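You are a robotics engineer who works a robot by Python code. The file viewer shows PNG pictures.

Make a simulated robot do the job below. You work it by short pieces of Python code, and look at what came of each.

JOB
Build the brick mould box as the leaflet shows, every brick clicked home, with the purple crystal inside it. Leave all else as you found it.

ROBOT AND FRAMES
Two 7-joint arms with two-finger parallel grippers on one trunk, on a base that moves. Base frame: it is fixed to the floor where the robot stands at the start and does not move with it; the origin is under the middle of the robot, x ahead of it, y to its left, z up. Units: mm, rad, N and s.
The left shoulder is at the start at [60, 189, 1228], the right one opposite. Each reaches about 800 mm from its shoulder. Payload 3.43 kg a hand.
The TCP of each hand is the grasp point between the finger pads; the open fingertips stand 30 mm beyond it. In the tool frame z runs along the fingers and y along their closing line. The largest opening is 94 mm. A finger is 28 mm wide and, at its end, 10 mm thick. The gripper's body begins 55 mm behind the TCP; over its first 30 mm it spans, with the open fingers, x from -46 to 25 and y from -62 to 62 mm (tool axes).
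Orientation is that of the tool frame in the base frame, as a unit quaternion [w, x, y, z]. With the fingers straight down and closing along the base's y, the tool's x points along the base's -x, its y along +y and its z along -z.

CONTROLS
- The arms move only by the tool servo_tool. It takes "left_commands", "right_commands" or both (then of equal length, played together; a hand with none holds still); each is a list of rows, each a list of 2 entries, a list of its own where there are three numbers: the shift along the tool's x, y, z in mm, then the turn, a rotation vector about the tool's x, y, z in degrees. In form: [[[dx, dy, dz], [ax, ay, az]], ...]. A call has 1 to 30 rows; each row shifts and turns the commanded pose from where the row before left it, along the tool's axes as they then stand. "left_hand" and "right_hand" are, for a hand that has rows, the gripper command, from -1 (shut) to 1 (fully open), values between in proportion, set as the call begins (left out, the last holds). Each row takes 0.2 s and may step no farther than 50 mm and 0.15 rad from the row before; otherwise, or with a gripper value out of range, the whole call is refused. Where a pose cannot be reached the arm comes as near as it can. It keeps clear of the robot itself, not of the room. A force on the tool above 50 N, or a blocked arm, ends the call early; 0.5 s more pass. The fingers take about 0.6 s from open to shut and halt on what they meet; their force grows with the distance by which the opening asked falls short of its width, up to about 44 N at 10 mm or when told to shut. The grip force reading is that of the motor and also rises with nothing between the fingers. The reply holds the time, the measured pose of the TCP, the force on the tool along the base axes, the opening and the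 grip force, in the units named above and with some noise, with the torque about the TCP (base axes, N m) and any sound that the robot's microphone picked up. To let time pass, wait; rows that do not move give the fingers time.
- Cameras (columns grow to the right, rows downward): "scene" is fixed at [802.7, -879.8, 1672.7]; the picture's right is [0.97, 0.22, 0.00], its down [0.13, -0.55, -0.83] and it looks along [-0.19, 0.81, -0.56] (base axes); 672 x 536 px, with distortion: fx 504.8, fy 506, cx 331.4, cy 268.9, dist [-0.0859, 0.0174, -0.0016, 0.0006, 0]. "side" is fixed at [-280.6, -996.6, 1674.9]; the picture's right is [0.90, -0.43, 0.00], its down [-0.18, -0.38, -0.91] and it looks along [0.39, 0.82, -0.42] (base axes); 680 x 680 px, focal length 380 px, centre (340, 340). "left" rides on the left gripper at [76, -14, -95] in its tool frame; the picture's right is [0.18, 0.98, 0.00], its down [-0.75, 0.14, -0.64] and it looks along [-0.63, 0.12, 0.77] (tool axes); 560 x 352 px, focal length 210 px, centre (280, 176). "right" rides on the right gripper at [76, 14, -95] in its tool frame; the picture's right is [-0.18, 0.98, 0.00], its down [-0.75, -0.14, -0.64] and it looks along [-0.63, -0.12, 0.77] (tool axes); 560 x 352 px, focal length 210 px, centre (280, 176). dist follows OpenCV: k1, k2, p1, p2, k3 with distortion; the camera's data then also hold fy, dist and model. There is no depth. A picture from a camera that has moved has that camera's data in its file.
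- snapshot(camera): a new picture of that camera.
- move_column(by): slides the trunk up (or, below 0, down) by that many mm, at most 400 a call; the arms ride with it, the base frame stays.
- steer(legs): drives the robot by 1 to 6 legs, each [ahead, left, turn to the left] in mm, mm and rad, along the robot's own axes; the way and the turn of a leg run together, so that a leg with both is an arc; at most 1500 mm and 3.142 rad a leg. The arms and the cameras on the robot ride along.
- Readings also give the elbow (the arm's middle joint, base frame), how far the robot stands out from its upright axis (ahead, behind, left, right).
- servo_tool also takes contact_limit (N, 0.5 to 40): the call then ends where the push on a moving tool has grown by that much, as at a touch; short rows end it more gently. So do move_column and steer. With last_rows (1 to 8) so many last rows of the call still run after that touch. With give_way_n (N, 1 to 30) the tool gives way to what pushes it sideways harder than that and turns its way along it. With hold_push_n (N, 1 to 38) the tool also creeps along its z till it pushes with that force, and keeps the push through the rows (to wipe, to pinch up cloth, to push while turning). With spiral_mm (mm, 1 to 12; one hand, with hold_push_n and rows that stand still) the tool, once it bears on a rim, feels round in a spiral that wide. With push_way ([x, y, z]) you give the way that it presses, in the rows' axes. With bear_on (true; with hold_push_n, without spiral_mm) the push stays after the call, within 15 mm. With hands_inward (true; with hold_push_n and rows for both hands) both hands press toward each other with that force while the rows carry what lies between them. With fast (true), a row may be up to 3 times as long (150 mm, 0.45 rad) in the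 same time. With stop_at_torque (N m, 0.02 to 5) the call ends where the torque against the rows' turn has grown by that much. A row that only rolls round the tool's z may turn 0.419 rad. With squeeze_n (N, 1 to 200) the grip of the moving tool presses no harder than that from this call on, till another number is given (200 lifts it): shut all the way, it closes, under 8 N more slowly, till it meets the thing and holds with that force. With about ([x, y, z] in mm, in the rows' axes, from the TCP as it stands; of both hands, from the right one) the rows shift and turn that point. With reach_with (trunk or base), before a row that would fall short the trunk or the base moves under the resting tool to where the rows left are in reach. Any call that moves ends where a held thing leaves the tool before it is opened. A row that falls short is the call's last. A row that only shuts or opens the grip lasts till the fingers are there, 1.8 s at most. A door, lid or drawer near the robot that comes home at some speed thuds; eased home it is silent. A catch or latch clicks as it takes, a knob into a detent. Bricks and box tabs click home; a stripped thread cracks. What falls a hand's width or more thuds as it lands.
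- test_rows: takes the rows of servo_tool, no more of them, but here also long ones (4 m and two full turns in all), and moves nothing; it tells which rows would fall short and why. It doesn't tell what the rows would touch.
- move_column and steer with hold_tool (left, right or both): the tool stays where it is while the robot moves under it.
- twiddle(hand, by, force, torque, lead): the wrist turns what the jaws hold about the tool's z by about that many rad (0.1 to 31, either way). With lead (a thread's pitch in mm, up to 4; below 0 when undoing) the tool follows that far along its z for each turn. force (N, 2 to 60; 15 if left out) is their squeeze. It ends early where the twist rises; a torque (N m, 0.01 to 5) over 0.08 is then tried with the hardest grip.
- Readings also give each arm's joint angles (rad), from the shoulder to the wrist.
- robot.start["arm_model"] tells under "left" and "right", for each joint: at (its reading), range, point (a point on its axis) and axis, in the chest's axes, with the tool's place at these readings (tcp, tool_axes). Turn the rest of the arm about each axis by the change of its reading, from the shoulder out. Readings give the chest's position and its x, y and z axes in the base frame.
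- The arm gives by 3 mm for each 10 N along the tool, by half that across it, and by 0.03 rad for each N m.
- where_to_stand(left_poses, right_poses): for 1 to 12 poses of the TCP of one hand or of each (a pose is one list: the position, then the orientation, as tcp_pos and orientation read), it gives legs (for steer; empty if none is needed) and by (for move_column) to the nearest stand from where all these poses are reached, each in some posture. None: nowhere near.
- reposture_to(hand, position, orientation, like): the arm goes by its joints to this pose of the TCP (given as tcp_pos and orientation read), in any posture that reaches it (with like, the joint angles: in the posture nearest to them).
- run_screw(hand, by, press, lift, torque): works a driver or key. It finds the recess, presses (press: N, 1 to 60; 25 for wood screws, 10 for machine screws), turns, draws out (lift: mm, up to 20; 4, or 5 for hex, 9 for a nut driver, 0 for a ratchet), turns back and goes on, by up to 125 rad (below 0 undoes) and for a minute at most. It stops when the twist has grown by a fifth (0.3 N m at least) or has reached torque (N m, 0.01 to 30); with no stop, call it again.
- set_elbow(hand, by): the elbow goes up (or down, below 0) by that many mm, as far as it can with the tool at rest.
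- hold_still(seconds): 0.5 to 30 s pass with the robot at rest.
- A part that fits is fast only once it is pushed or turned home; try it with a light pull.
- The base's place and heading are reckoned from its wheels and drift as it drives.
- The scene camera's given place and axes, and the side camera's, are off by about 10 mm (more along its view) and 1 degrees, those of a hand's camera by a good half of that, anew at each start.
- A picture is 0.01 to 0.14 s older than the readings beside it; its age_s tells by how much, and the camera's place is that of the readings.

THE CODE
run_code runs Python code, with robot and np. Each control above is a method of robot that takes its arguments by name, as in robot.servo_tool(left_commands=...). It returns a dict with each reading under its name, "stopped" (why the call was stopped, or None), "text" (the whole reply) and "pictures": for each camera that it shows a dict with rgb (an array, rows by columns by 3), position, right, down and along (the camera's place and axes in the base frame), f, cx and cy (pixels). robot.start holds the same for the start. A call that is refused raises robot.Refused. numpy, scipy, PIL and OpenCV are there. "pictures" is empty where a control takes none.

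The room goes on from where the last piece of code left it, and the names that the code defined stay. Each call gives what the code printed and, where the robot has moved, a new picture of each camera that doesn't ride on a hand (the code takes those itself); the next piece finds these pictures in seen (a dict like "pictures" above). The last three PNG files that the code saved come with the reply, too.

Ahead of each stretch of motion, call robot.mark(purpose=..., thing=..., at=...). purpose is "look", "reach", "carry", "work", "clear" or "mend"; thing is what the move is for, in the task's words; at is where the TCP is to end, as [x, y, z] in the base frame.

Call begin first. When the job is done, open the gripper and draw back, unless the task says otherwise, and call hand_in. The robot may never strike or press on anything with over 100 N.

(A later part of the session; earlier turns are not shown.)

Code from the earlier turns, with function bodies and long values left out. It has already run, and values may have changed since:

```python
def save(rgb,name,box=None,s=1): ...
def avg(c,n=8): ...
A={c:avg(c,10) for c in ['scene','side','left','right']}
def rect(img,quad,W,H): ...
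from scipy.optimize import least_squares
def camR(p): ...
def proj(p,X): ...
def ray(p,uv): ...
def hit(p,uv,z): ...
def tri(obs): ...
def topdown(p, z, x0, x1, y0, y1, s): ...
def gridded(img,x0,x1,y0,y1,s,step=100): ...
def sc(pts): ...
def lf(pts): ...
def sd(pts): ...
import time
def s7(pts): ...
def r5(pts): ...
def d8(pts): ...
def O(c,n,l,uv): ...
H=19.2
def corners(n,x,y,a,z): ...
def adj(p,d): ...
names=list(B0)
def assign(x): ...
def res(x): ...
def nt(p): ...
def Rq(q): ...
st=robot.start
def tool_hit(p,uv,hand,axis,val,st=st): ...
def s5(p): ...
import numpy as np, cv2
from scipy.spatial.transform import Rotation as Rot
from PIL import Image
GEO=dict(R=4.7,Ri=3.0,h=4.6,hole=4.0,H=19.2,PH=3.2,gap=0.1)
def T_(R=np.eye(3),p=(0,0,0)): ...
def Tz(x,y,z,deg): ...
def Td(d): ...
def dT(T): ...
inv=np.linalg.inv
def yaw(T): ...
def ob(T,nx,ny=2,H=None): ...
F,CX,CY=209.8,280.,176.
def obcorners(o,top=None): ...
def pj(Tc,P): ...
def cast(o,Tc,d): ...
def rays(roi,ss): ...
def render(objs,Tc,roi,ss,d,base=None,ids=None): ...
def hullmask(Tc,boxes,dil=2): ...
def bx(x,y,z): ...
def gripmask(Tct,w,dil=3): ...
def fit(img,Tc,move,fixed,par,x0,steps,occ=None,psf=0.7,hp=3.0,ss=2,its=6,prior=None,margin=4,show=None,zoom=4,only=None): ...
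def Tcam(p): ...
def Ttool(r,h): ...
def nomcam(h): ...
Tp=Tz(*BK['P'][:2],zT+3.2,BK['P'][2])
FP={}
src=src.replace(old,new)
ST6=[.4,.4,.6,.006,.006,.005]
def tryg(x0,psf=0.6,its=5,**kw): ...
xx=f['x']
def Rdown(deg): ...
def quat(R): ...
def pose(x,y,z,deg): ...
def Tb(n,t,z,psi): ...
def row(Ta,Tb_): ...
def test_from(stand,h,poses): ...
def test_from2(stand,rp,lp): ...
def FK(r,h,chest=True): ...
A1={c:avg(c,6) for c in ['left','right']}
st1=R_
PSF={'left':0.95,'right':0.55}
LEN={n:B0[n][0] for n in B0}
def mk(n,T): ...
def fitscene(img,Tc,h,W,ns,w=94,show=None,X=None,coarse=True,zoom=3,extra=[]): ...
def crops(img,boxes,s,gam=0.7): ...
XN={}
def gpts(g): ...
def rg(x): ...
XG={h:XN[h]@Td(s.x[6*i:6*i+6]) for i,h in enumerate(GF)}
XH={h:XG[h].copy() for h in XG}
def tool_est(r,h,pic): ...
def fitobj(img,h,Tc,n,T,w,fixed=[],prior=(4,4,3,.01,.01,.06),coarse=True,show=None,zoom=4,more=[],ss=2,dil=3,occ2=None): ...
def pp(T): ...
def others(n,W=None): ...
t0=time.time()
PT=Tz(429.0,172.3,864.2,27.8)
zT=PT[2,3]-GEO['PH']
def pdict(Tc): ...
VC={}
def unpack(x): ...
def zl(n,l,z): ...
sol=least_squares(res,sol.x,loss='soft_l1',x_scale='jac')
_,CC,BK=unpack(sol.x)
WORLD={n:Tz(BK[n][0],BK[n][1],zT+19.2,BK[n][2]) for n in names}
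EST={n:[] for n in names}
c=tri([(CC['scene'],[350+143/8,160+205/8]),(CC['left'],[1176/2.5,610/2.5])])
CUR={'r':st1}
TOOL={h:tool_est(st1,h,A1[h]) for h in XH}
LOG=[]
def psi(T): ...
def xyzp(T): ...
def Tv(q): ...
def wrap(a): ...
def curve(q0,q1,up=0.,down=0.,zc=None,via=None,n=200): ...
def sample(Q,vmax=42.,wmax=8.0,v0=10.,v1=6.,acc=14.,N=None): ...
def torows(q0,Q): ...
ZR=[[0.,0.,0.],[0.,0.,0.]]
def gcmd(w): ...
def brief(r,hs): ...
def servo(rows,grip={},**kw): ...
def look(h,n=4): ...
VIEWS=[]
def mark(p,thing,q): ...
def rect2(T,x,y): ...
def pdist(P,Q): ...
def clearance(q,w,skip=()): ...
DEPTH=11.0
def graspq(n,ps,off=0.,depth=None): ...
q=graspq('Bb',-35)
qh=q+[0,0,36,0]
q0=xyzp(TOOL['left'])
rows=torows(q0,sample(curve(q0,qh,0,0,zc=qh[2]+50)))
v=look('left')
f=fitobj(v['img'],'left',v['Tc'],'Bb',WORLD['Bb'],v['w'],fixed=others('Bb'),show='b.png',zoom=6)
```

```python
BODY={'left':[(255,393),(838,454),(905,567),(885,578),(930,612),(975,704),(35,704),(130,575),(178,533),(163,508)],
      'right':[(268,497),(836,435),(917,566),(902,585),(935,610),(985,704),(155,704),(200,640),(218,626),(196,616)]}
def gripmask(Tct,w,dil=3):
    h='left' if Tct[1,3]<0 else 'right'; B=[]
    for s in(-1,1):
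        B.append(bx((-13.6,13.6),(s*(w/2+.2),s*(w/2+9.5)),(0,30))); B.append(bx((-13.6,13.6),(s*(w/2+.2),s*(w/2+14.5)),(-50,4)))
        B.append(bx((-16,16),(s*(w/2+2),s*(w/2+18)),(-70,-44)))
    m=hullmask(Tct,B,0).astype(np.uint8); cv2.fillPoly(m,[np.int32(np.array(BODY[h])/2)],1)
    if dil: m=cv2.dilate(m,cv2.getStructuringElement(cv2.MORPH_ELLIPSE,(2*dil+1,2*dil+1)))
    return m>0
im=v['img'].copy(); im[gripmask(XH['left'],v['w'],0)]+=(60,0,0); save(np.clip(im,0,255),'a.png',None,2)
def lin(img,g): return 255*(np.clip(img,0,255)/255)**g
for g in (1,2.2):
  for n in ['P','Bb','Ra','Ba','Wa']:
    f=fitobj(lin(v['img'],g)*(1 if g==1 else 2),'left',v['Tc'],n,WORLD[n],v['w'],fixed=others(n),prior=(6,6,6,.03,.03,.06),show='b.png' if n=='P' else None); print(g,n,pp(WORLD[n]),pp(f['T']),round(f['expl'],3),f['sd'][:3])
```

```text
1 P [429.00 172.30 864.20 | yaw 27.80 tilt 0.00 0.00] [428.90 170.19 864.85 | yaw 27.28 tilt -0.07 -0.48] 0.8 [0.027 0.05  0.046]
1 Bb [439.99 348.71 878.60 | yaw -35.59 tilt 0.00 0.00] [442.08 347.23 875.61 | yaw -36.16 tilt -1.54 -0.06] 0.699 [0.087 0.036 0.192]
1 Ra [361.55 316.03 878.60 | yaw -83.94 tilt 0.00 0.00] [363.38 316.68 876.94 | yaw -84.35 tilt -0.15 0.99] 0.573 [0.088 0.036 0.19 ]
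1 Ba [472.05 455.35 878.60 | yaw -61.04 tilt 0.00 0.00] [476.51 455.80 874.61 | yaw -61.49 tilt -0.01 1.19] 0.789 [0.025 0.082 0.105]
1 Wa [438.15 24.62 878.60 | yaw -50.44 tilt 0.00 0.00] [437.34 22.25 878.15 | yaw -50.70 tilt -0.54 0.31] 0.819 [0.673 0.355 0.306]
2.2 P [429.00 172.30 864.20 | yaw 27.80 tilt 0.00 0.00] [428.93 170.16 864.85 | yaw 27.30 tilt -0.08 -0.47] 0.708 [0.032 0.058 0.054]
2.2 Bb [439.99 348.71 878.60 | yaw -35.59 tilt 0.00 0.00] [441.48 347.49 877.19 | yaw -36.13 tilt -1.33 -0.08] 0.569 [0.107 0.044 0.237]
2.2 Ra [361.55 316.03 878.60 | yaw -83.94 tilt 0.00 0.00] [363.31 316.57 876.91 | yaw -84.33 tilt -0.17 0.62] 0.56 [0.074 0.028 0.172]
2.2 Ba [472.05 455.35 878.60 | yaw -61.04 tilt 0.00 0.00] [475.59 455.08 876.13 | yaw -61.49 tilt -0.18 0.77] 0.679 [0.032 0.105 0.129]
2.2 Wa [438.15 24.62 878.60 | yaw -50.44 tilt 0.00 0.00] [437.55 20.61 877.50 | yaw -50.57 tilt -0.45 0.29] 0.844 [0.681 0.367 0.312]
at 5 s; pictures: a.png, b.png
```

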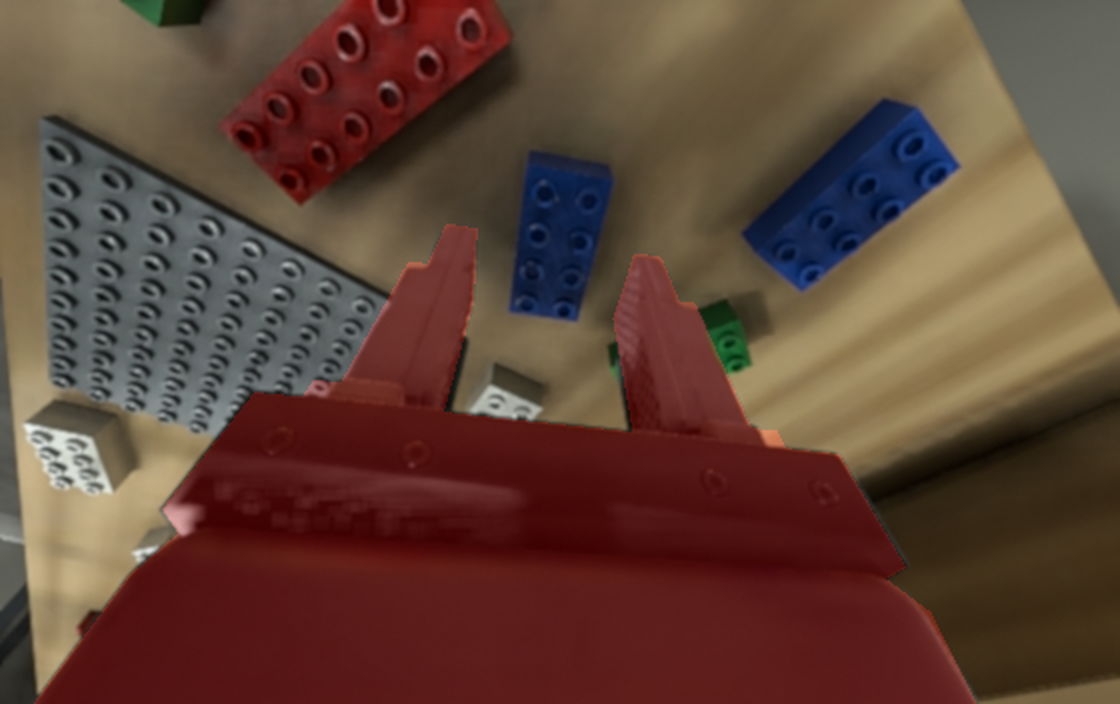

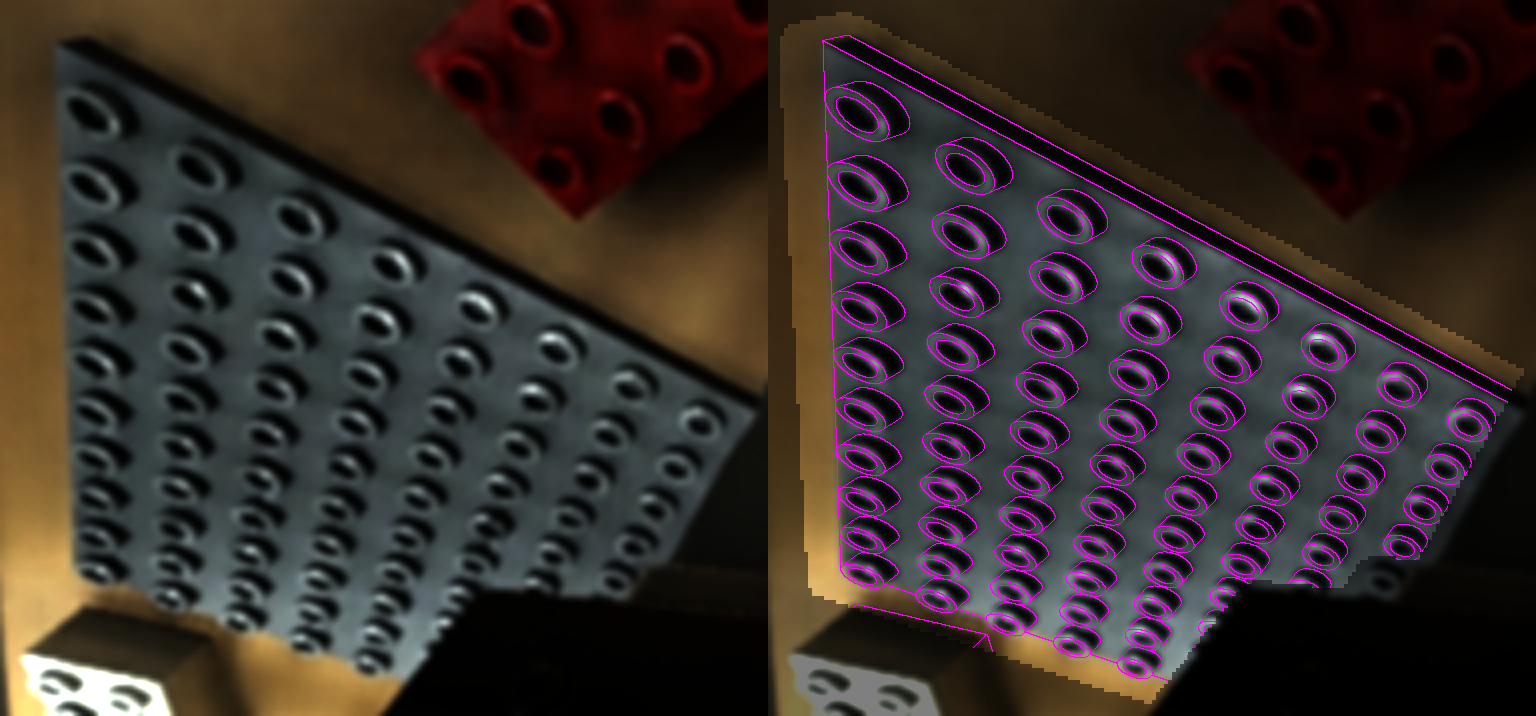

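```python
v0=v
cases=[(v['img'],'left',v['Tc'],n,v['w']) for n in ['P','Bb','Ra','Ba']]+[(A1['right']['rgb'],'right',VC[(1,'right')],n,94) for n in ['Wa','Gc','wc','P']]+[(A['right']['rgb'],'right',VC[(0,'right')],'P',94)]
TT=[fitobj(im,h,Tc,n,WORLD[n],w,fixed=others(n),prior=(6,6,6,.005,.005,.06))['T'] for im,h,Tc,n,w in cases]
def score(idx,**kw):
    g=dict(GEO); GEO.update(kw); out=[]
    for i in idx:
        im,h,Tc,n,w=cases[i]; f=fitobj(im,h,Tc,n,TT[i],w,prior=(6,6,6,.005,.005,.06),coarse=False,ss=3); out.append((f['expl'],f['T'][2,3]))
    GEO.update(g); return np.array(out)
t0=time.time(); bi=[1,2,3,4,5,6]
for kw in [{},dict(gap=.3),dict(gap=.5),dict(gap=.7),dict(gap=.4,H=18),dict(gap=.4,H=20.4)]:
    o=score(bi,**kw); print(kw,o[:,0].round(3),o[:,1].round(1),np.log(1-o[:,0]).sum().round(3))
for kw in [{},dict(gap=.4),dict(PH=4),dict(PH=5.6),dict(PH=6.4),dict(R=4.35),dict(R=4.75),dict(h=4.),dict(h=4.8),dict(Ri=2.8),dict(Ri=3.2)]:
    o=score([0,7,8],**kw); print(kw,o[:,0].round(3),o[:,1].round(1),np.log(1-o[:,0]).sum().round(3))
print(time.time()-t0)
```

```text
{} [0.71  0.58  0.796 0.896 0.735 0.907] [875.5 876.7 874.6 876.3 873.3 877.6] -9.662
{'gap': 0.3} [0.721 0.578 0.812 0.888 0.738 0.9  ] [876.5 877.  875.4 878.  874.5 880.6] -9.64
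{'gap': 0.5} [0.727 0.573 0.818 0.871 0.739 0.892] [877.4 877.3 876.3 879.9 875.6 883.7] -9.467
{'gap': 0.7} [0.723 0.563 0.818 0.842 0.734 0.879] [878.3 877.5 877.1 881.9 877.  886.7] -9.097
{'gap': 0.4, 'H': 18} [0.725 0.575 0.83  0.881 0.743 0.898] [877.3 877.2 876.4 879.  877.8 882.3] -9.694
{'gap': 0.4, 'H': 20.4} [0.724 0.575 0.778 0.879 0.691 0.894] [876.6 877.1 875.6 878.9 873.  881.9] -9.184
{} [0.804 0.776 0.87 ] [864.8 864.2 864.2] -5.167
{'gap': 0.4} [0.797 0.769 0.863] [865.  864.6 864.7] -5.053
{'PH': 4} [0.793 0.762 0.863] [865.  864.3 864.4] -4.999
{'PH': 5.6} [0.801 0.775 0.864] [864.6 863.8 863.9] -5.099
{'PH': 6.4} [0.792 0.76  0.846] [864.5 863.6 863.8] -4.87
{'R': 4.35} [0.791 0.768 0.858] [864.8 864.  864.1] -4.975
{'R': 4.75} [0.807 0.768 0.867] [864.8 864.4 864.4] -5.126
{'h': 4.0} [0.796 0.775 0.867] [865.3 864.8 864.7] -5.1
{'h': 4.8} [0.79  0.762 0.857] [864.3 863.6 863.7] -4.939
{'Ri': 2.8} [0.801 0.772 0.861] [864.8 864.2 864.3] -5.063
{'Ri': 3.2} [0.804 0.772 0.869] [864.8 864.1 864.2] -5.14
46.301809549331665
at 5 s; pictures: none, as the robot has not moved
```

```python
fs=src[src.index('def fit('):]
fs=fs.replace("    def HP(I):\n        if I.ndim==2: return (I-cv2.GaussianBlur(I*mf,(0,0),hp)/den)[m]\n        return (I-cv2.GaussianBlur(I*mf[...,None],(0,0),hp)/den[...,None])[m]",
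"    gam=OPT['gam']; Iraw=np.float32(img[sl]); I0=np.float32(255*(np.clip(Iraw,0,255)/255)**gam)\n    wg=((cv2.GaussianBlur(I0.mean(-1),(0,0),2.0)+2.)/255)**(1/gam-1)/gam; wg=wg[m]\n    def HP(I):\n        if I.ndim==2: return (I-cv2.GaussianBlur(I*mf,(0,0),hp)/den)[m]*wg\n        return (I-cv2.GaussianBlur(I*mf[...,None],(0,0),hp)/den[...,None])[m]*wg[:,None]")
fs=fs.replace("I0=np.float32(img[sl]); Y=HP(I0)","Y=HP(I0)").replace("cv2.resize(I0,None,fx=zoom","cv2.resize(255*(np.clip(Iraw,0,255)/255)**0.75,None,fx=zoom")
OPT=dict(gam=2.2); exec(fs); open('fit2.py','w').write(fs)
GEO.update(R=4.6,h=4.4,Ri=3.0,PH=5.0,gap=0.1)
for g in (1.0,1.6,2.2):
  OPT['gam']=g
  for kw in [dict(gap=.1),dict(gap=.3)]:
    o=score([1,2,3,4,5,6,0,7,8],**kw); print(g,kw,o[:,0].round(3),o[:,1].round(1),np.log(1-o[:,0]).sum().round(3))
```

```text
1.0 {'gap': 0.1} [0.711 0.575 0.794 0.899 0.735 0.906 0.805 0.775 0.87 ] [875.6 876.7 874.6 876.3 873.2 877.5 864.8 864.1 864.2] -14.828
1.0 {'gap': 0.3} [0.723 0.574 0.811 0.89  0.737 0.9   0.805 0.774 0.868] [876.4 877.  875.5 878.  874.5 880.5 864.9 864.4 864.5] -14.794
1.6 {'gap': 0.1} [0.673 0.62  0.75  0.903 0.598 0.914 0.795 0.644 0.852] [876.4 876.7 875.4 876.  874.3 876.3 864.8 864.2 864.2] -13.69
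1.6 {'gap': 0.3} [0.676 0.619 0.759 0.897 0.6   0.91  0.795 0.641 0.85 ] [877.2 877.1 876.2 877.7 875.5 879.3 864.9 864.5 864.5] -13.622
2.2 {'gap': 0.1} [0.622 0.644 0.683 0.905 0.465 0.913 0.761 0.49  0.818] [876.9 876.7 876.1 875.7 874.6 875.  864.8 864.4 864.2] -12.385
2.2 {'gap': 0.3} [0.623 0.643 0.688 0.901 0.47  0.915 0.761 0.484 0.816] [877.7 877.2 876.8 877.5 876.4 877.9 864.9 864.7 864.5] -12.363
at 5 s; pictures: none, as the robot has not moved
```

```python
GEO.update(gap=0.25); OPT['gam']=2.2
for n in names[:-1]: WORLD[n][2,3]=877.3
WORLD['P']=Tz(429.0,171.8,864.5,27.65); ZTOP=877.3
def flat(T,z=None): return Tz(T[0,3],T[1,3],T[2,3] if z is None else z,yaw(T))
def locate(v,n,show='b.png',prior=(5,5,1.0,.004,.004,.06)):
    f=fitobj(v['img'],v['h'],v['Tc'],n,WORLD[n],v['w'],fixed=others(n),prior=prior,show=show,zoom=5)
    print(n,pp(WORLD[n]),'->',pp(f['T']),'e%.2f'%f['expl']); WORLD[n]=flat(f['T']); return f
locate(v,'Bb')
def slotT(u,v_,layer,axis): return WORLD['P']@Tz(u,v_,19.2*layer,axis)
def placeq(Ts,G,ps,per=180):
    """G: brick pose in the tool frame; TCP pose that puts it on Ts, heading nearest ps"""
    best=None
    for k in np.arange(0,360,per):
        q=xyzp(Ts@Tz(0,0,0,k)@inv(G)); q[3]=ps+wrap(q[3]-ps)
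        if best is None or abs(q[3]-ps)<abs(best[3]-ps): best=q
    return best
def Gnom(off,depth): return T_(np.diag([-1.,1,-1]),(off,0,30-depth))
h='left'; q=graspq('Bb',-35); q0=xyzp(TOOL[h]); print(q0,q)
mark('reach','blue brick',q)
r=servo({h:torows(q0,sample(curve(q0,q,0,20),vmax=16,v0=8,v1=4,acc=6))})
r=servo({h:[ZR]},{h:-1})
v=look(h); save(v['img'],'a.png',None,2)
HELD={h:('Bb',Gnom(0,DEPTH))}
f=fitobj(v['img'],h,XH[h],'Bb',HELD[h][1],v['w'],prior=(4,2,3,.02,.02,.02),show='b.png',zoom=6,dil=2); print(pp(f['T']@np.diag([-1.,1,-1,1])),f['expl'],f['sd'])
```

```text
Bb [439.99 348.71 877.30 | yaw -35.59 tilt 0.00 0.00] -> [441.18 347.66 877.81 | yaw -36.06 tilt -0.39 -0.04] e0.62
[437.361 348.027 933.4   -35.503] [441.176 347.66  896.813 -36.06 ]
t=7.1 stopped=None
  left [442.4 345.1 897.6 -36. ] F=[0.1, -0.7, 0.6] tq=[-0.02, -0.02, -0.02] w=51.6 g=0.0
  > left joints allow a turn about the tool's z of: [1.571, -4.363]
t=8.2 stopped=None
  left [442.3 345.6 897.7 -36. ] F=[0.4, 0.3, -0.1] tq=[0.0, -0.02, -0.01] w=30.3 g=44.0
  > left joints allow a turn about the tool's z of: [1.571, -4.363]
[2.06 0.17 19.76 | yaw -0.59 tilt -0.71 1.25] 0.429418905313404 [0.078 0.051 0.155 0.006 0.003 0.002]
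at 8 s; pictures: scene, side, a.png, b.png
```

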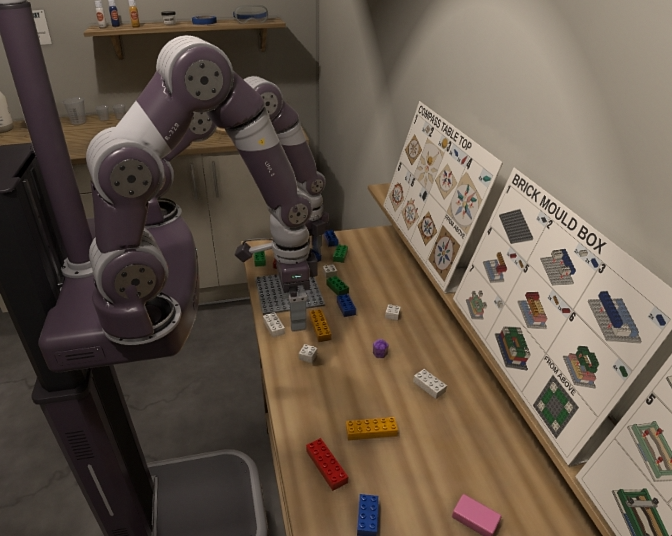

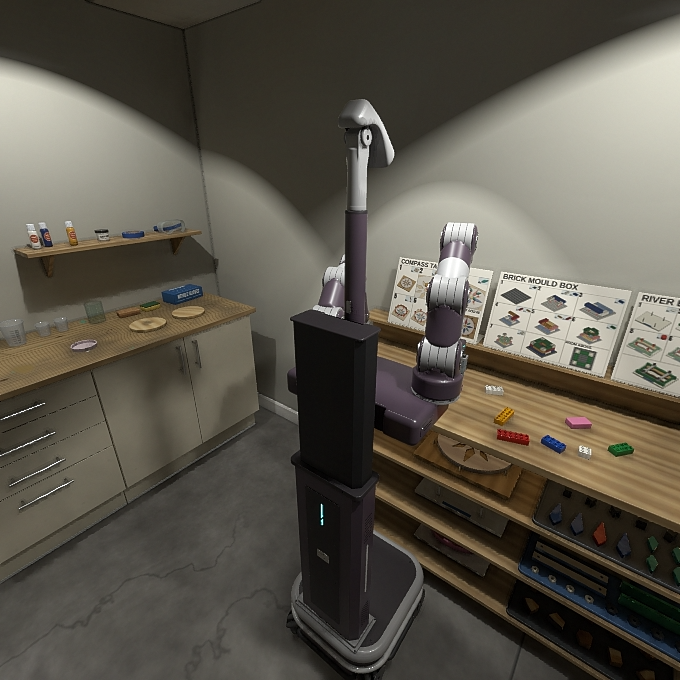

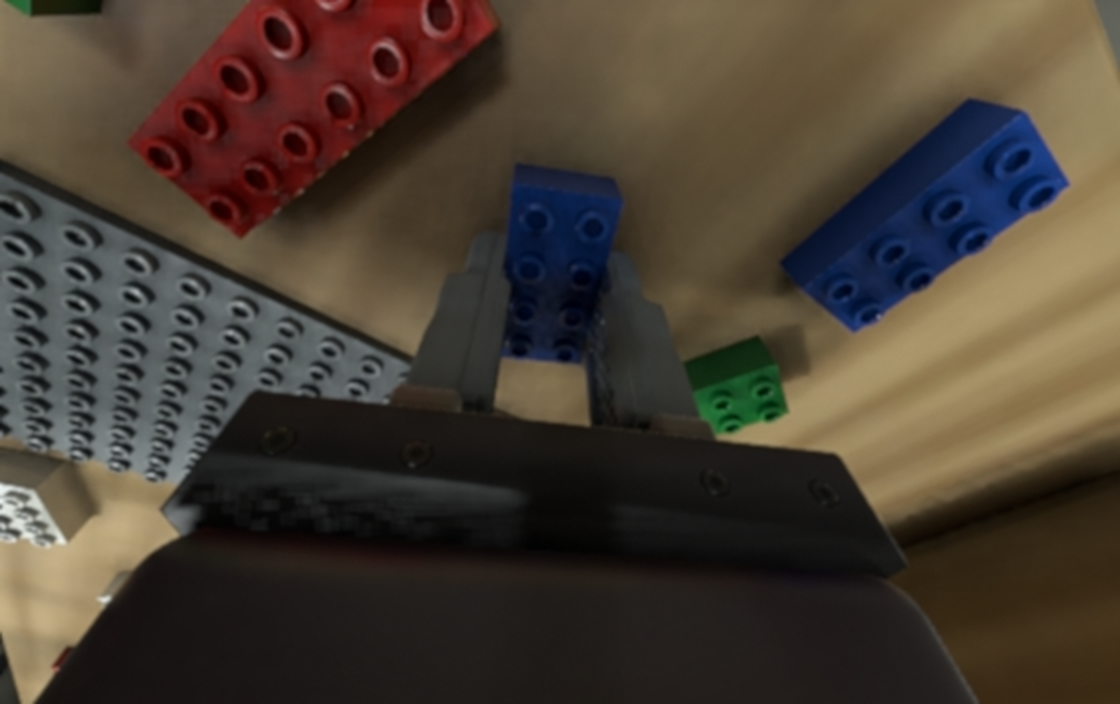

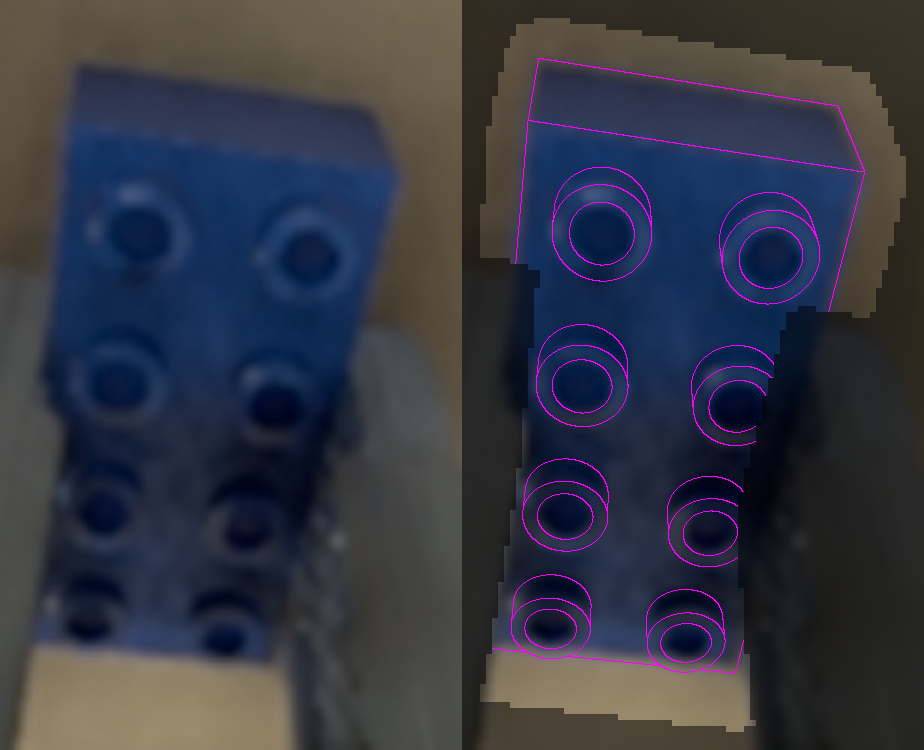

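```python
def camfix(v,ns,fixed=[],show=None,prior=(5,5,5,.02,.02,.02),coarse=True,occ2=None,zoom=3):
    """fit the camera's pose against the given world objects; returns the tool pose in the WORLD frame"""
    n0=ns[0]; W0=WORLD[n0]
    f=fitobj(v['img'],v['h'],v['Tc'],n0,W0,v['w'],fixed=fixed,prior=prior,more=[(m,inv(W0)@WORLD[m]) for m in ns[1:]],show=show,coarse=coarse,occ2=occ2,zoom=zoom)
    f['tool']=W0@inv(f['T'])@v['tool']; return f
for vv in (v0,v):
    f=camfix(vv,['P']); print('vision',pp(f['tool']),f['expl'],f['sd']); 
    print('   rd',pp(vv['rd']),'\n   pc',pp(vv['pc']@inv(XN['left'])),'\n   fk',pp(vv['fk']))
    for n in ['Ra','Ba']:
        f=fitobj(vv['img'],'left',vv['Tc'],n,WORLD[n],vv['w'],prior=(6,6,6,.003,.003,.06)); print('   ',n,pp(f['T']))
for a,kw,r in LOG: print(np.array(a['left_commands']).sum(0).ravel(),r['left_joint angles'],r['chest position'],r['chest axes'][2],r['robot x, y, heading'])
```

```text
vision [436.75 349.23 934.04 | yaw 144.84 tilt -0.54 -179.84] 0.7578905548686173 [0.032 0.057 0.052 0.    0.    0.   ]
   rd [437.50 348.20 933.40 | yaw 144.47 tilt -0.15 -179.71] 
   pc [437.22 347.85 933.40 | yaw 144.52 tilt -0.03 -179.73] 
   fk [436.43 348.52 933.53 | yaw 144.54 tilt -0.13 -179.80]
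    Ra [363.29 316.65 877.12 | yaw -84.40 tilt -0.02 0.16]
    Ba [475.25 454.80 876.65 | yaw -61.39 tilt -0.12 0.32]
vision [440.34 347.13 898.19 | yaw 144.33 tilt -0.33 -179.69] 0.8132535481368356 [0.027 0.052 0.036 0.    0.    0.   ]
   rd [442.30 345.60 897.70 | yaw 144.00 tilt 0.07 -179.78] 
   pc [440.71 346.29 898.60 | yaw 144.03 tilt -0.02 -179.69] 
   fk [440.31 346.14 898.04 | yaw 143.99 tilt 0.02 -179.66]
    Ra [363.59 316.79 876.94 | yaw -84.37 tilt -0.21 0.27]
    Ba [475.64 455.32 877.03 | yaw -61.60 tilt -0.11 0.51]
[-12.051 158.014 177.469   0.      0.     62.888] [0.349, 0.791, 0.382, 1.529, -0.005, 0.443, -1.44] [187.4, -153.7, 1227.3] [0.001, 0.0013, 1.0] [187.8, -153.6, 0.479]
[-3.316  1.923 36.587  0.     0.     0.556] [0.337, 0.883, 0.398, 1.468, -0.005, 0.396, -1.436] [187.6, -153.7, 1227.3] [0.0012, 0.0013, 1.0] [187.8, -153.5, 0.479]
[0. 0. 0. 0. 0. 0.] [0.34, 0.885, 0.398, 1.466, 0.002, 0.398, -1.447] [187.5, -153.7, 1227.3] [0.0011, 0.0014, 1.0] [187.8, -153.5, 0.479]
at 8 s; pictures: none, as the robot has not moved
```

```python
def tool_est(r,h,pic):
    a=Ttool(r,h); b=Tcam(pic)@inv(XN[h]); c=FK(r,h)
    return c@Td((dT(inv(c)@a)+dT(inv(c)@b))/3)
TOOL[h]=tool_est(CUR['r'],h,robot.snapshot(camera=h)['pictures'][h])
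HELD[h]=('Bb',Gnom(1.8,10.3)); SLOT={'Bb':(48,32,1,90)}
qp=placeq(slotT(*SLOT['Bb']),HELD[h][1],-62); q0=xyzp(TOOL[h]); qh=qp+[0,0,12.5,0]; print(q0,qp)
Q=sample(curve(q0,qh,22,8,zc=q0[2]+55),vmax=35,v1=4,acc=10); print(Q.round(1))
del WORLD['Bb']
mark('carry','blue brick',qp)
r=servo({h:torows(q0,Q)})
v=look(h); save(v['img'],'a.png',None,2)
```

```text
[441.104 346.012 898.114 -35.995] [457.503 220.826 903.4   -62.35 ]
[[441.1 346.  906.6 -36. ]
 [441.2 345.6 923.4 -36.1]
 [443.6 326.6 938.7 -40.1]
 [447.4 297.9 944.5 -46.1]
 [451.2 268.6 945.  -52.3]
 [454.9 240.6 940.3 -58.2]
 [457.2 223.3 930.5 -61.8]
 [457.5 220.8 919.3 -62.4]
 [457.5 220.8 915.9 -62.4]]
t=10.4 stopped=None
  left [460.4 221.7 914.5 -62.3] F=[0.0, 0.1, 0.1] tq=[0.01, 0.01, 0.0] w=30.3 g=43.5
  > left joints allow a turn about the tool's z of: [1.396, -4.538]
at 10 s; pictures: scene, side, a.png
```

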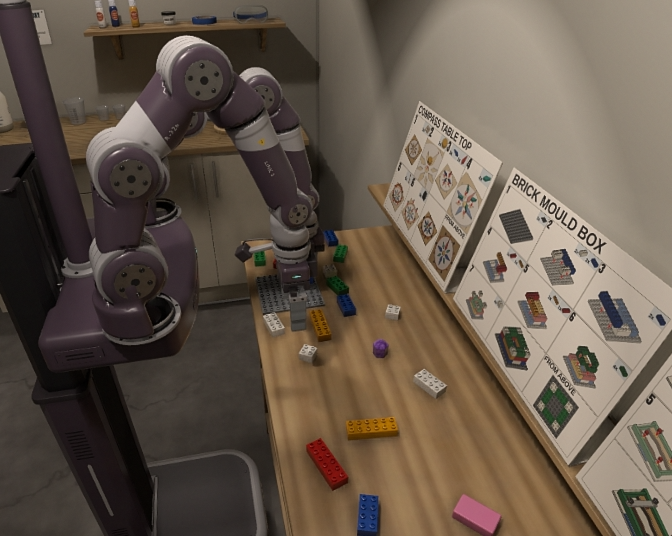

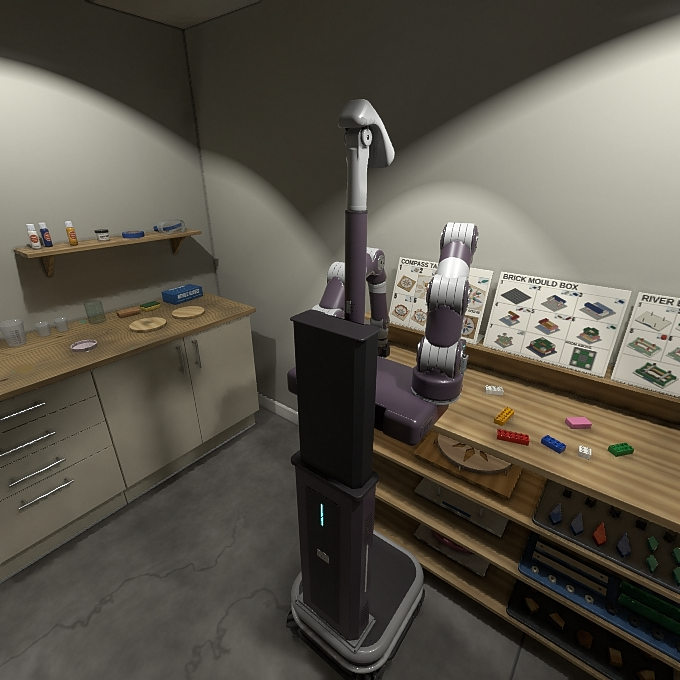

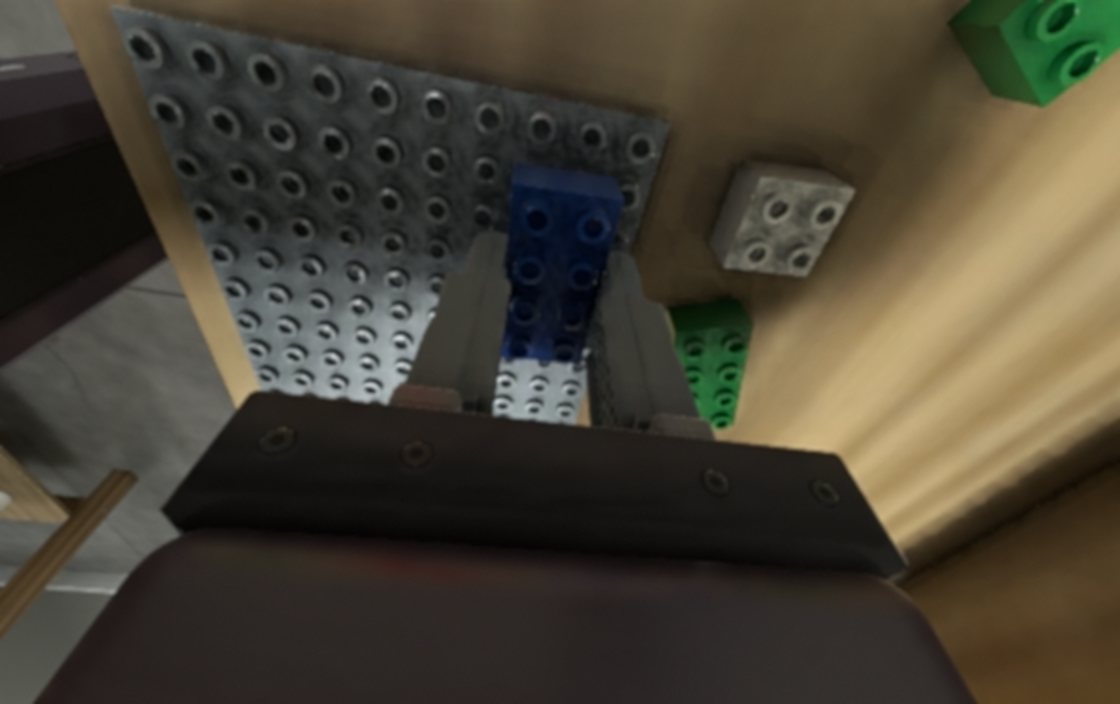

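```python
FLIP=np.diag([-1.,1,-1,1])
PLACED={}
def measure(v,show=True,gprior=(3,.5,2,.006,.01,.006),coarse=True,slot=None):
    h=v['h']; n,G=HELD[h]
    held=mk(n,v['tool']@G); occ=hullmask(v['Tc'],[obcorners(held)],3)
    f=fitobj(v['img'],h,v['Tc'],'P',WORLD['P'],v['w'],fixed=[mk(m,WORLD[m]) for m in WORLD if m!='P' and m not in PLACED and np.linalg.norm(WORLD[m][:2,3]-WORLD['P'][:2,3])<200],
             prior=(5,5,3,.01,.01,.02),more=[(m,PLACED[m]) for m in PLACED],occ2=occ,show=show,zoom=3,coarse=coarse)
    Tp_=f['T']; bg=[mk('P',Tp_)]+[mk(m,Tp_@PLACED[m]) for m in PLACED]
    g=fitobj(v['img'],h,v['Tc'],n,v['tool']@G,v['w'],fixed=bg,prior=gprior,coarse=False,show=show,zoom=6,dil=2,ss=3)
    G2=inv(v['tool'])@g['T']; u,v_,L,ax=slot or SLOT[n]; Ts=Tp_@Tz(u,v_,19.2*L,ax)
    per=90 if LEN[n]==2 else 180; Ts=Ts@Tz(0,0,0,per*np.round(yaw(inv(Ts)@g['T'])/per))
    E=inv(Ts)@g['T']
    print(' plate',pp(Tp_),'e%.2f'%f['expl'],'\n grip',pp(G2@FLIP),'e%.2f'%g['expl'],'\n brick in slot frame',pp(E),' in plate axes',(Tp_[:3,:3].T@(g['T'][:3,3]-Ts[:3,3])).round(2))
    if show: Image.fromarray(f['pic']).save('b.png'); Image.fromarray(g['pic']).save('c.png')
    return dict(P=Tp_,G=G2,Ts=Ts,E=E,B=g['T'],tool=v['tool'])
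m=measure(v)
for gam in (1.0,1.6):
    OPT['gam']=gam; GEO['gap']=0.25; measure(v,show=None)
OPT['gam']=2.2
print(pp(v['tool']),pp(v['fk']))
```

```text
plate [428.95 171.16 864.19 | yaw 27.25 tilt -0.05 -0.50] e0.32 
 grip [1.56 0.24 20.50 | yaw -0.25 tilt -0.33 0.46] e0.17 
 brick in slot frame [0.57 2.48 10.98 | yaw 0.81 tilt 0.04 -0.79]  in plate axes [ 2.48 -0.57 10.98]
 plate [428.90 171.24 864.10 | yaw 27.23 tilt -0.01 -0.52] e0.57 
 grip [1.93 0.26 20.12 | yaw -0.22 tilt 0.43 0.28] e0.47 
 brick in slot frame [0.29 2.46 11.48 | yaw 0.81 tilt 0.82 -0.57]  in plate axes [ 2.46 -0.29 11.48]
 plate [428.93 171.17 864.14 | yaw 27.24 tilt -0.03 -0.51] e0.43 
 grip [1.71 0.24 20.37 | yaw -0.18 tilt 0.01 0.43] e0.28 
 brick in slot frame [0.43 2.47 11.19 | yaw 0.76 tilt 0.39 -0.73]  in plate axes [ 2.47 -0.43 11.19]
[459.86 221.03 914.64 | yaw 117.82 tilt 0.14 -179.72] [459.81 220.61 915.54 | yaw 117.80 tilt 0.13 -179.80]
at 10 s; pictures: b.png, c.png
```

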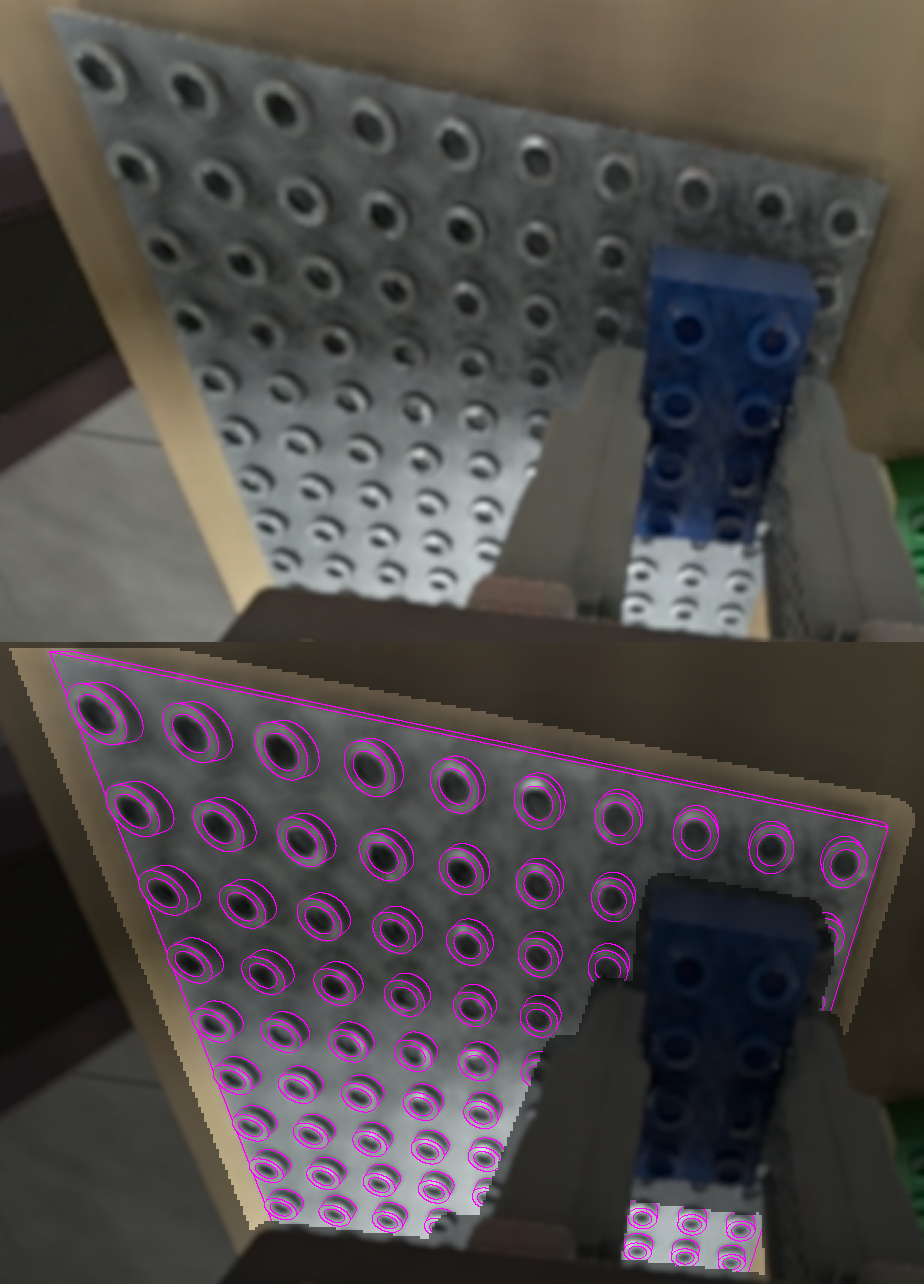

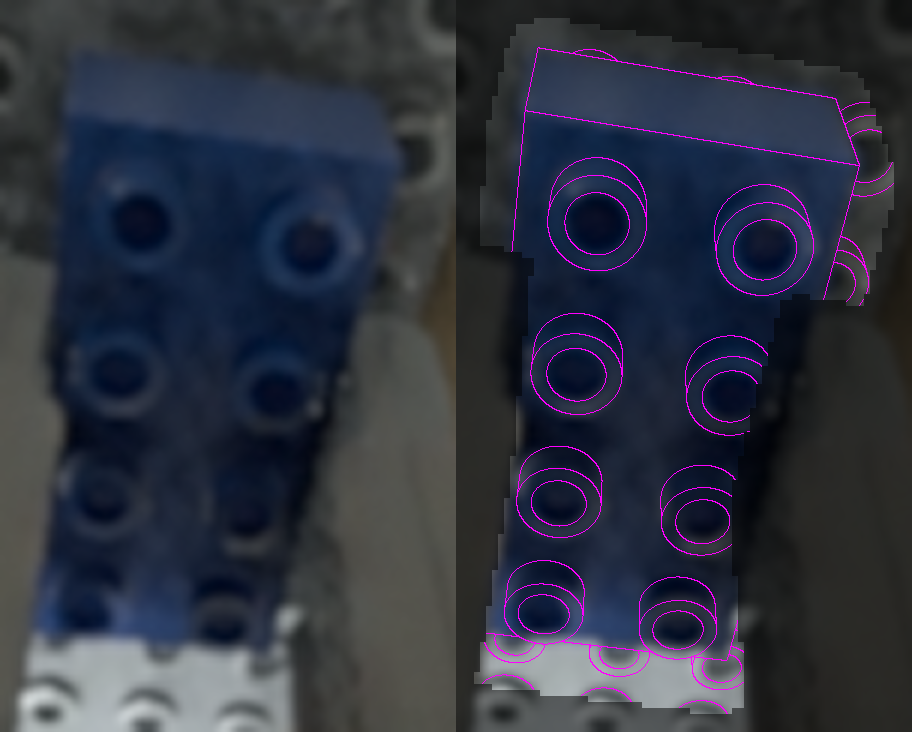

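```python
OPT['gam']=1.6
m=measure(v,show=None); HELD[h]=(HELD[h][0],m['G'])
def corr(m,dz,side=(0,0)):
    """TCP pose that has the brick dz above home, shifted by side (plate axes); only shift and roll are changed"""
    T=m['tool']; q0=xyzp(T); dy=-yaw(m['E']); c=m['B']@[0,0,-15,1]; tgt=m['Ts']@[0,0,-15+dz,1]; tgt[:3]+=m['P'][:3,:3]@[side[0],side[1],0]
    p=tgt[:3]+Tz(0,0,0,dy)[:3,:3]@(T[:3,3]-c[:3]); return q0,np.r_[p,q0[3]+dy]
q0,qa=corr(m,7.0); _,qb=corr(m,-2.)
Q=[qa]+[qa+(qb-qa)*k/6 for k in range(1,7)]
print(q0,qa,qb)
r=servo({h:torows(q0,Q)},contact_limit=3.)
v=look(h); m=measure(v,coarse=False); print(pp(v['tool']),pp(v['fk']))
```

```text
plate [428.93 171.17 864.14 | yaw 27.24 tilt -0.03 -0.51] e0.43 
 grip [1.71 0.24 20.37 | yaw -0.18 tilt 0.01 0.43] e0.28 
 brick in slot frame [0.43 2.47 11.19 | yaw 0.76 tilt 0.39 -0.73]  in plate axes [ 2.47 -0.43 11.19]
[459.862 221.034 914.642 -62.184] [457.689 220.247 910.449 -62.94 ] [457.729 220.178 901.449 -62.94 ]
t=11.9 stopped=stopped in row 5 (left hand): the force on the tool changed by as much as was asked; the commanded pose now lies on the row's line, as far along as the tool got
  left [456.2 219.9 908.1 -63.2] F=[-1.1, -0.7, 1.3] tq=[0.01, 0.0, 0.01] w=30.3 g=43.4
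  > left joints allow a turn about the tool's z of: [1.396, -4.538]
  > stopped in row 5 (left hand): the force on the tool changed by as much as was asked; the commanded pose now lies on the row's line, as far along as the tool got
 plate [429.03 170.24 864.57 | yaw 27.34 tilt -0.09 -0.63] e0.46 
 grip [1.59 0.24 20.47 | yaw -0.42 tilt -0.63 0.89] e0.23 
 brick in slot frame [-1.60 -0.92 4.20 | yaw -0.08 tilt -0.19 -1.31]  in plate axes [-0.92  1.6   4.2 ]
[455.85 220.51 908.14 | yaw 116.84 tilt 0.20 -179.67] [455.73 221.06 908.91 | yaw 116.82 tilt 0.13 -179.74]
at 12 s; pictures: scene, side, b.png, c.png
```

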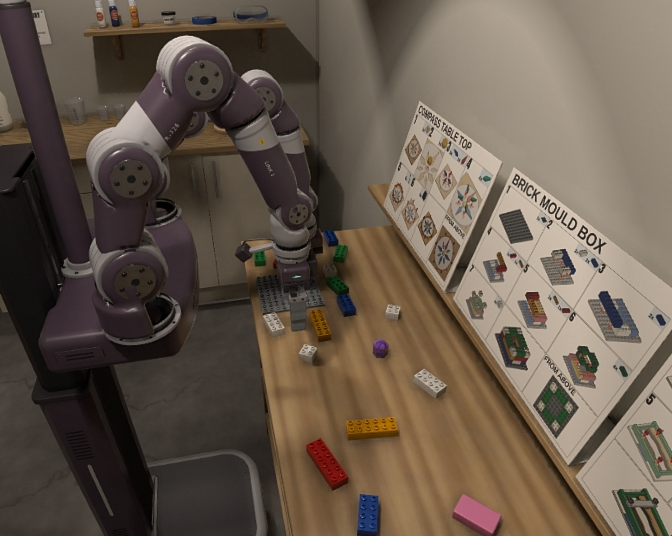

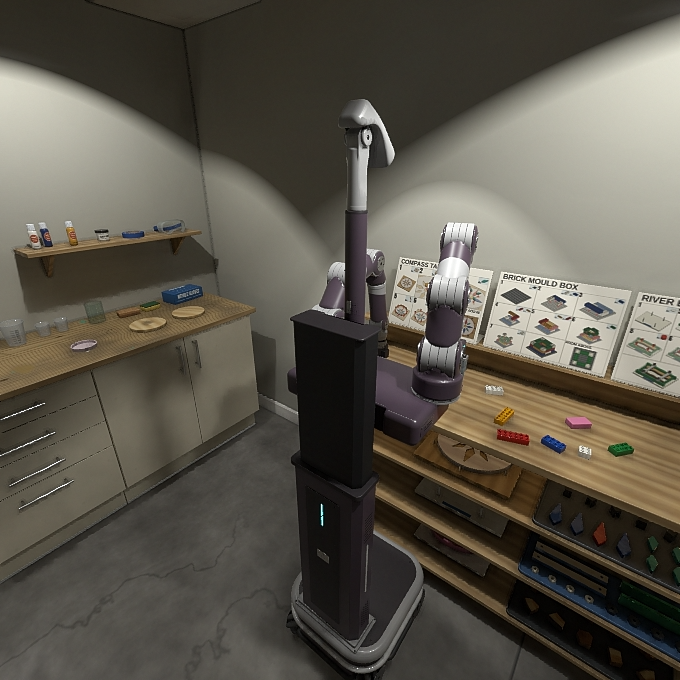

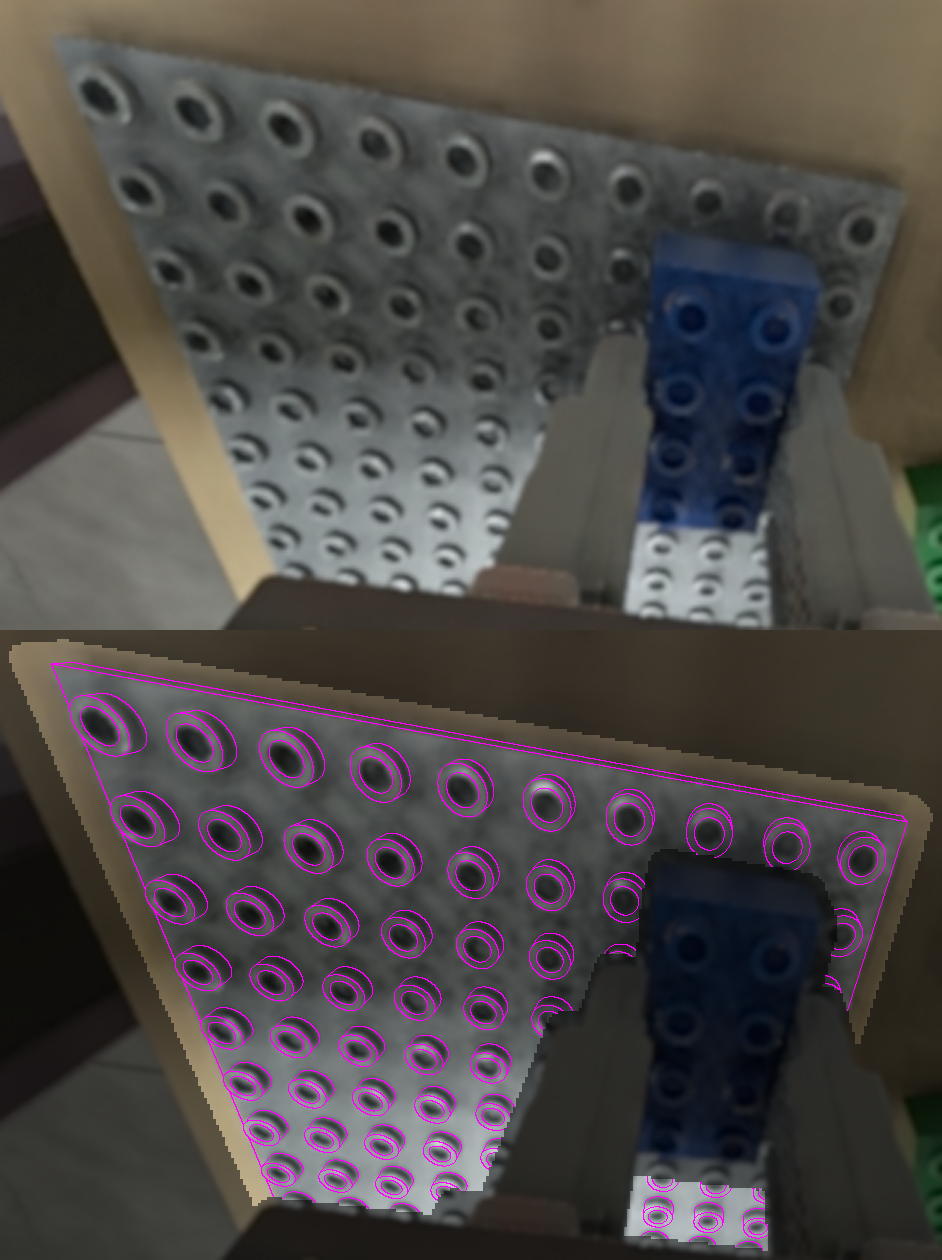

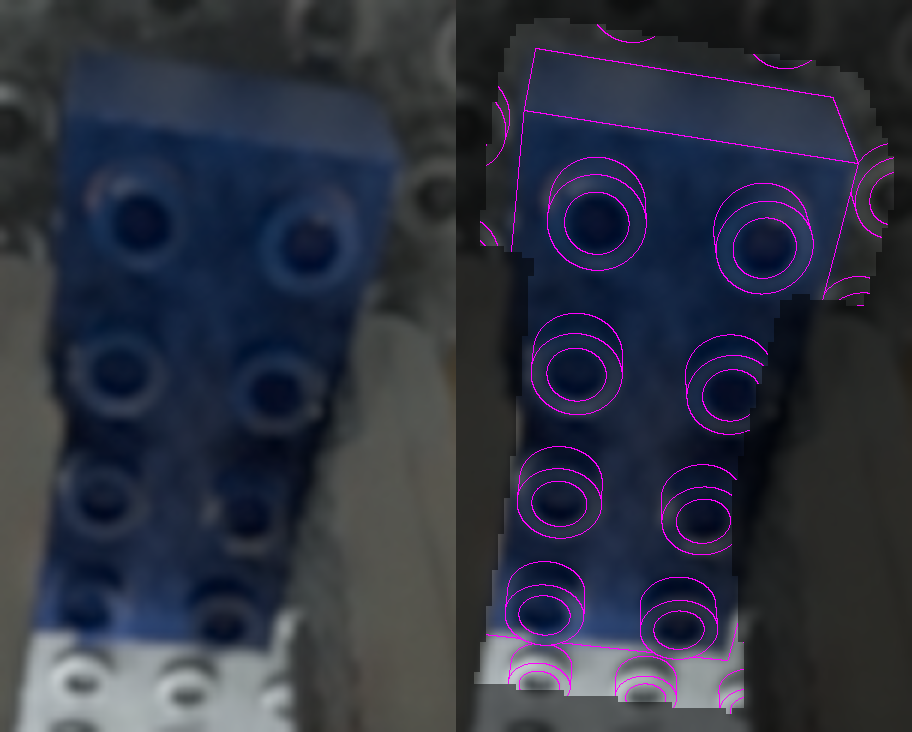

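```python
q0,qa=corr(m,4.0); _,qb=corr(m,-10.)
Q=[q0+(qa-q0)*.6,qa,qa+[0,0,-.5,0]]+[qa+(qb-qa)*k/7 for k in range(1,8)]
mark('work','blue brick',corr(m,0)[1])
r=servo({h:torows(q0,Q)},contact_limit=25.)
v=look(h); m=measure(v,coarse=False); print(pp(v['tool']),pp(v['fk']))
```

```text
t=14.2 stopped=None
  left [457.  219.7 903.2 -63.1] F=[-1.8, -0.9, 21.8] tq=[-0.04, 0.03, 0.01] w=30.3 g=43.4
  > left joints allow a turn about the tool's z of: [1.396, -4.538]
 plate [428.73 170.76 864.92 | yaw 27.30 tilt -0.17 -0.59] e0.48 
 grip [1.56 0.21 20.41 | yaw -0.26 tilt -0.69 0.93] e0.24 
 brick in slot frame [0.38 0.35 -0.01 | yaw -0.15 tilt -0.26 -1.07]  in plate axes [ 0.35 -0.38 -0.01]
[457.54 219.74 904.34 | yaw 116.89 tilt 0.15 179.97] [457.98 219.64 905.25 | yaw 116.88 tilt 0.10 179.90]
at 14 s; pictures: scene, side, b.png, c.png
```

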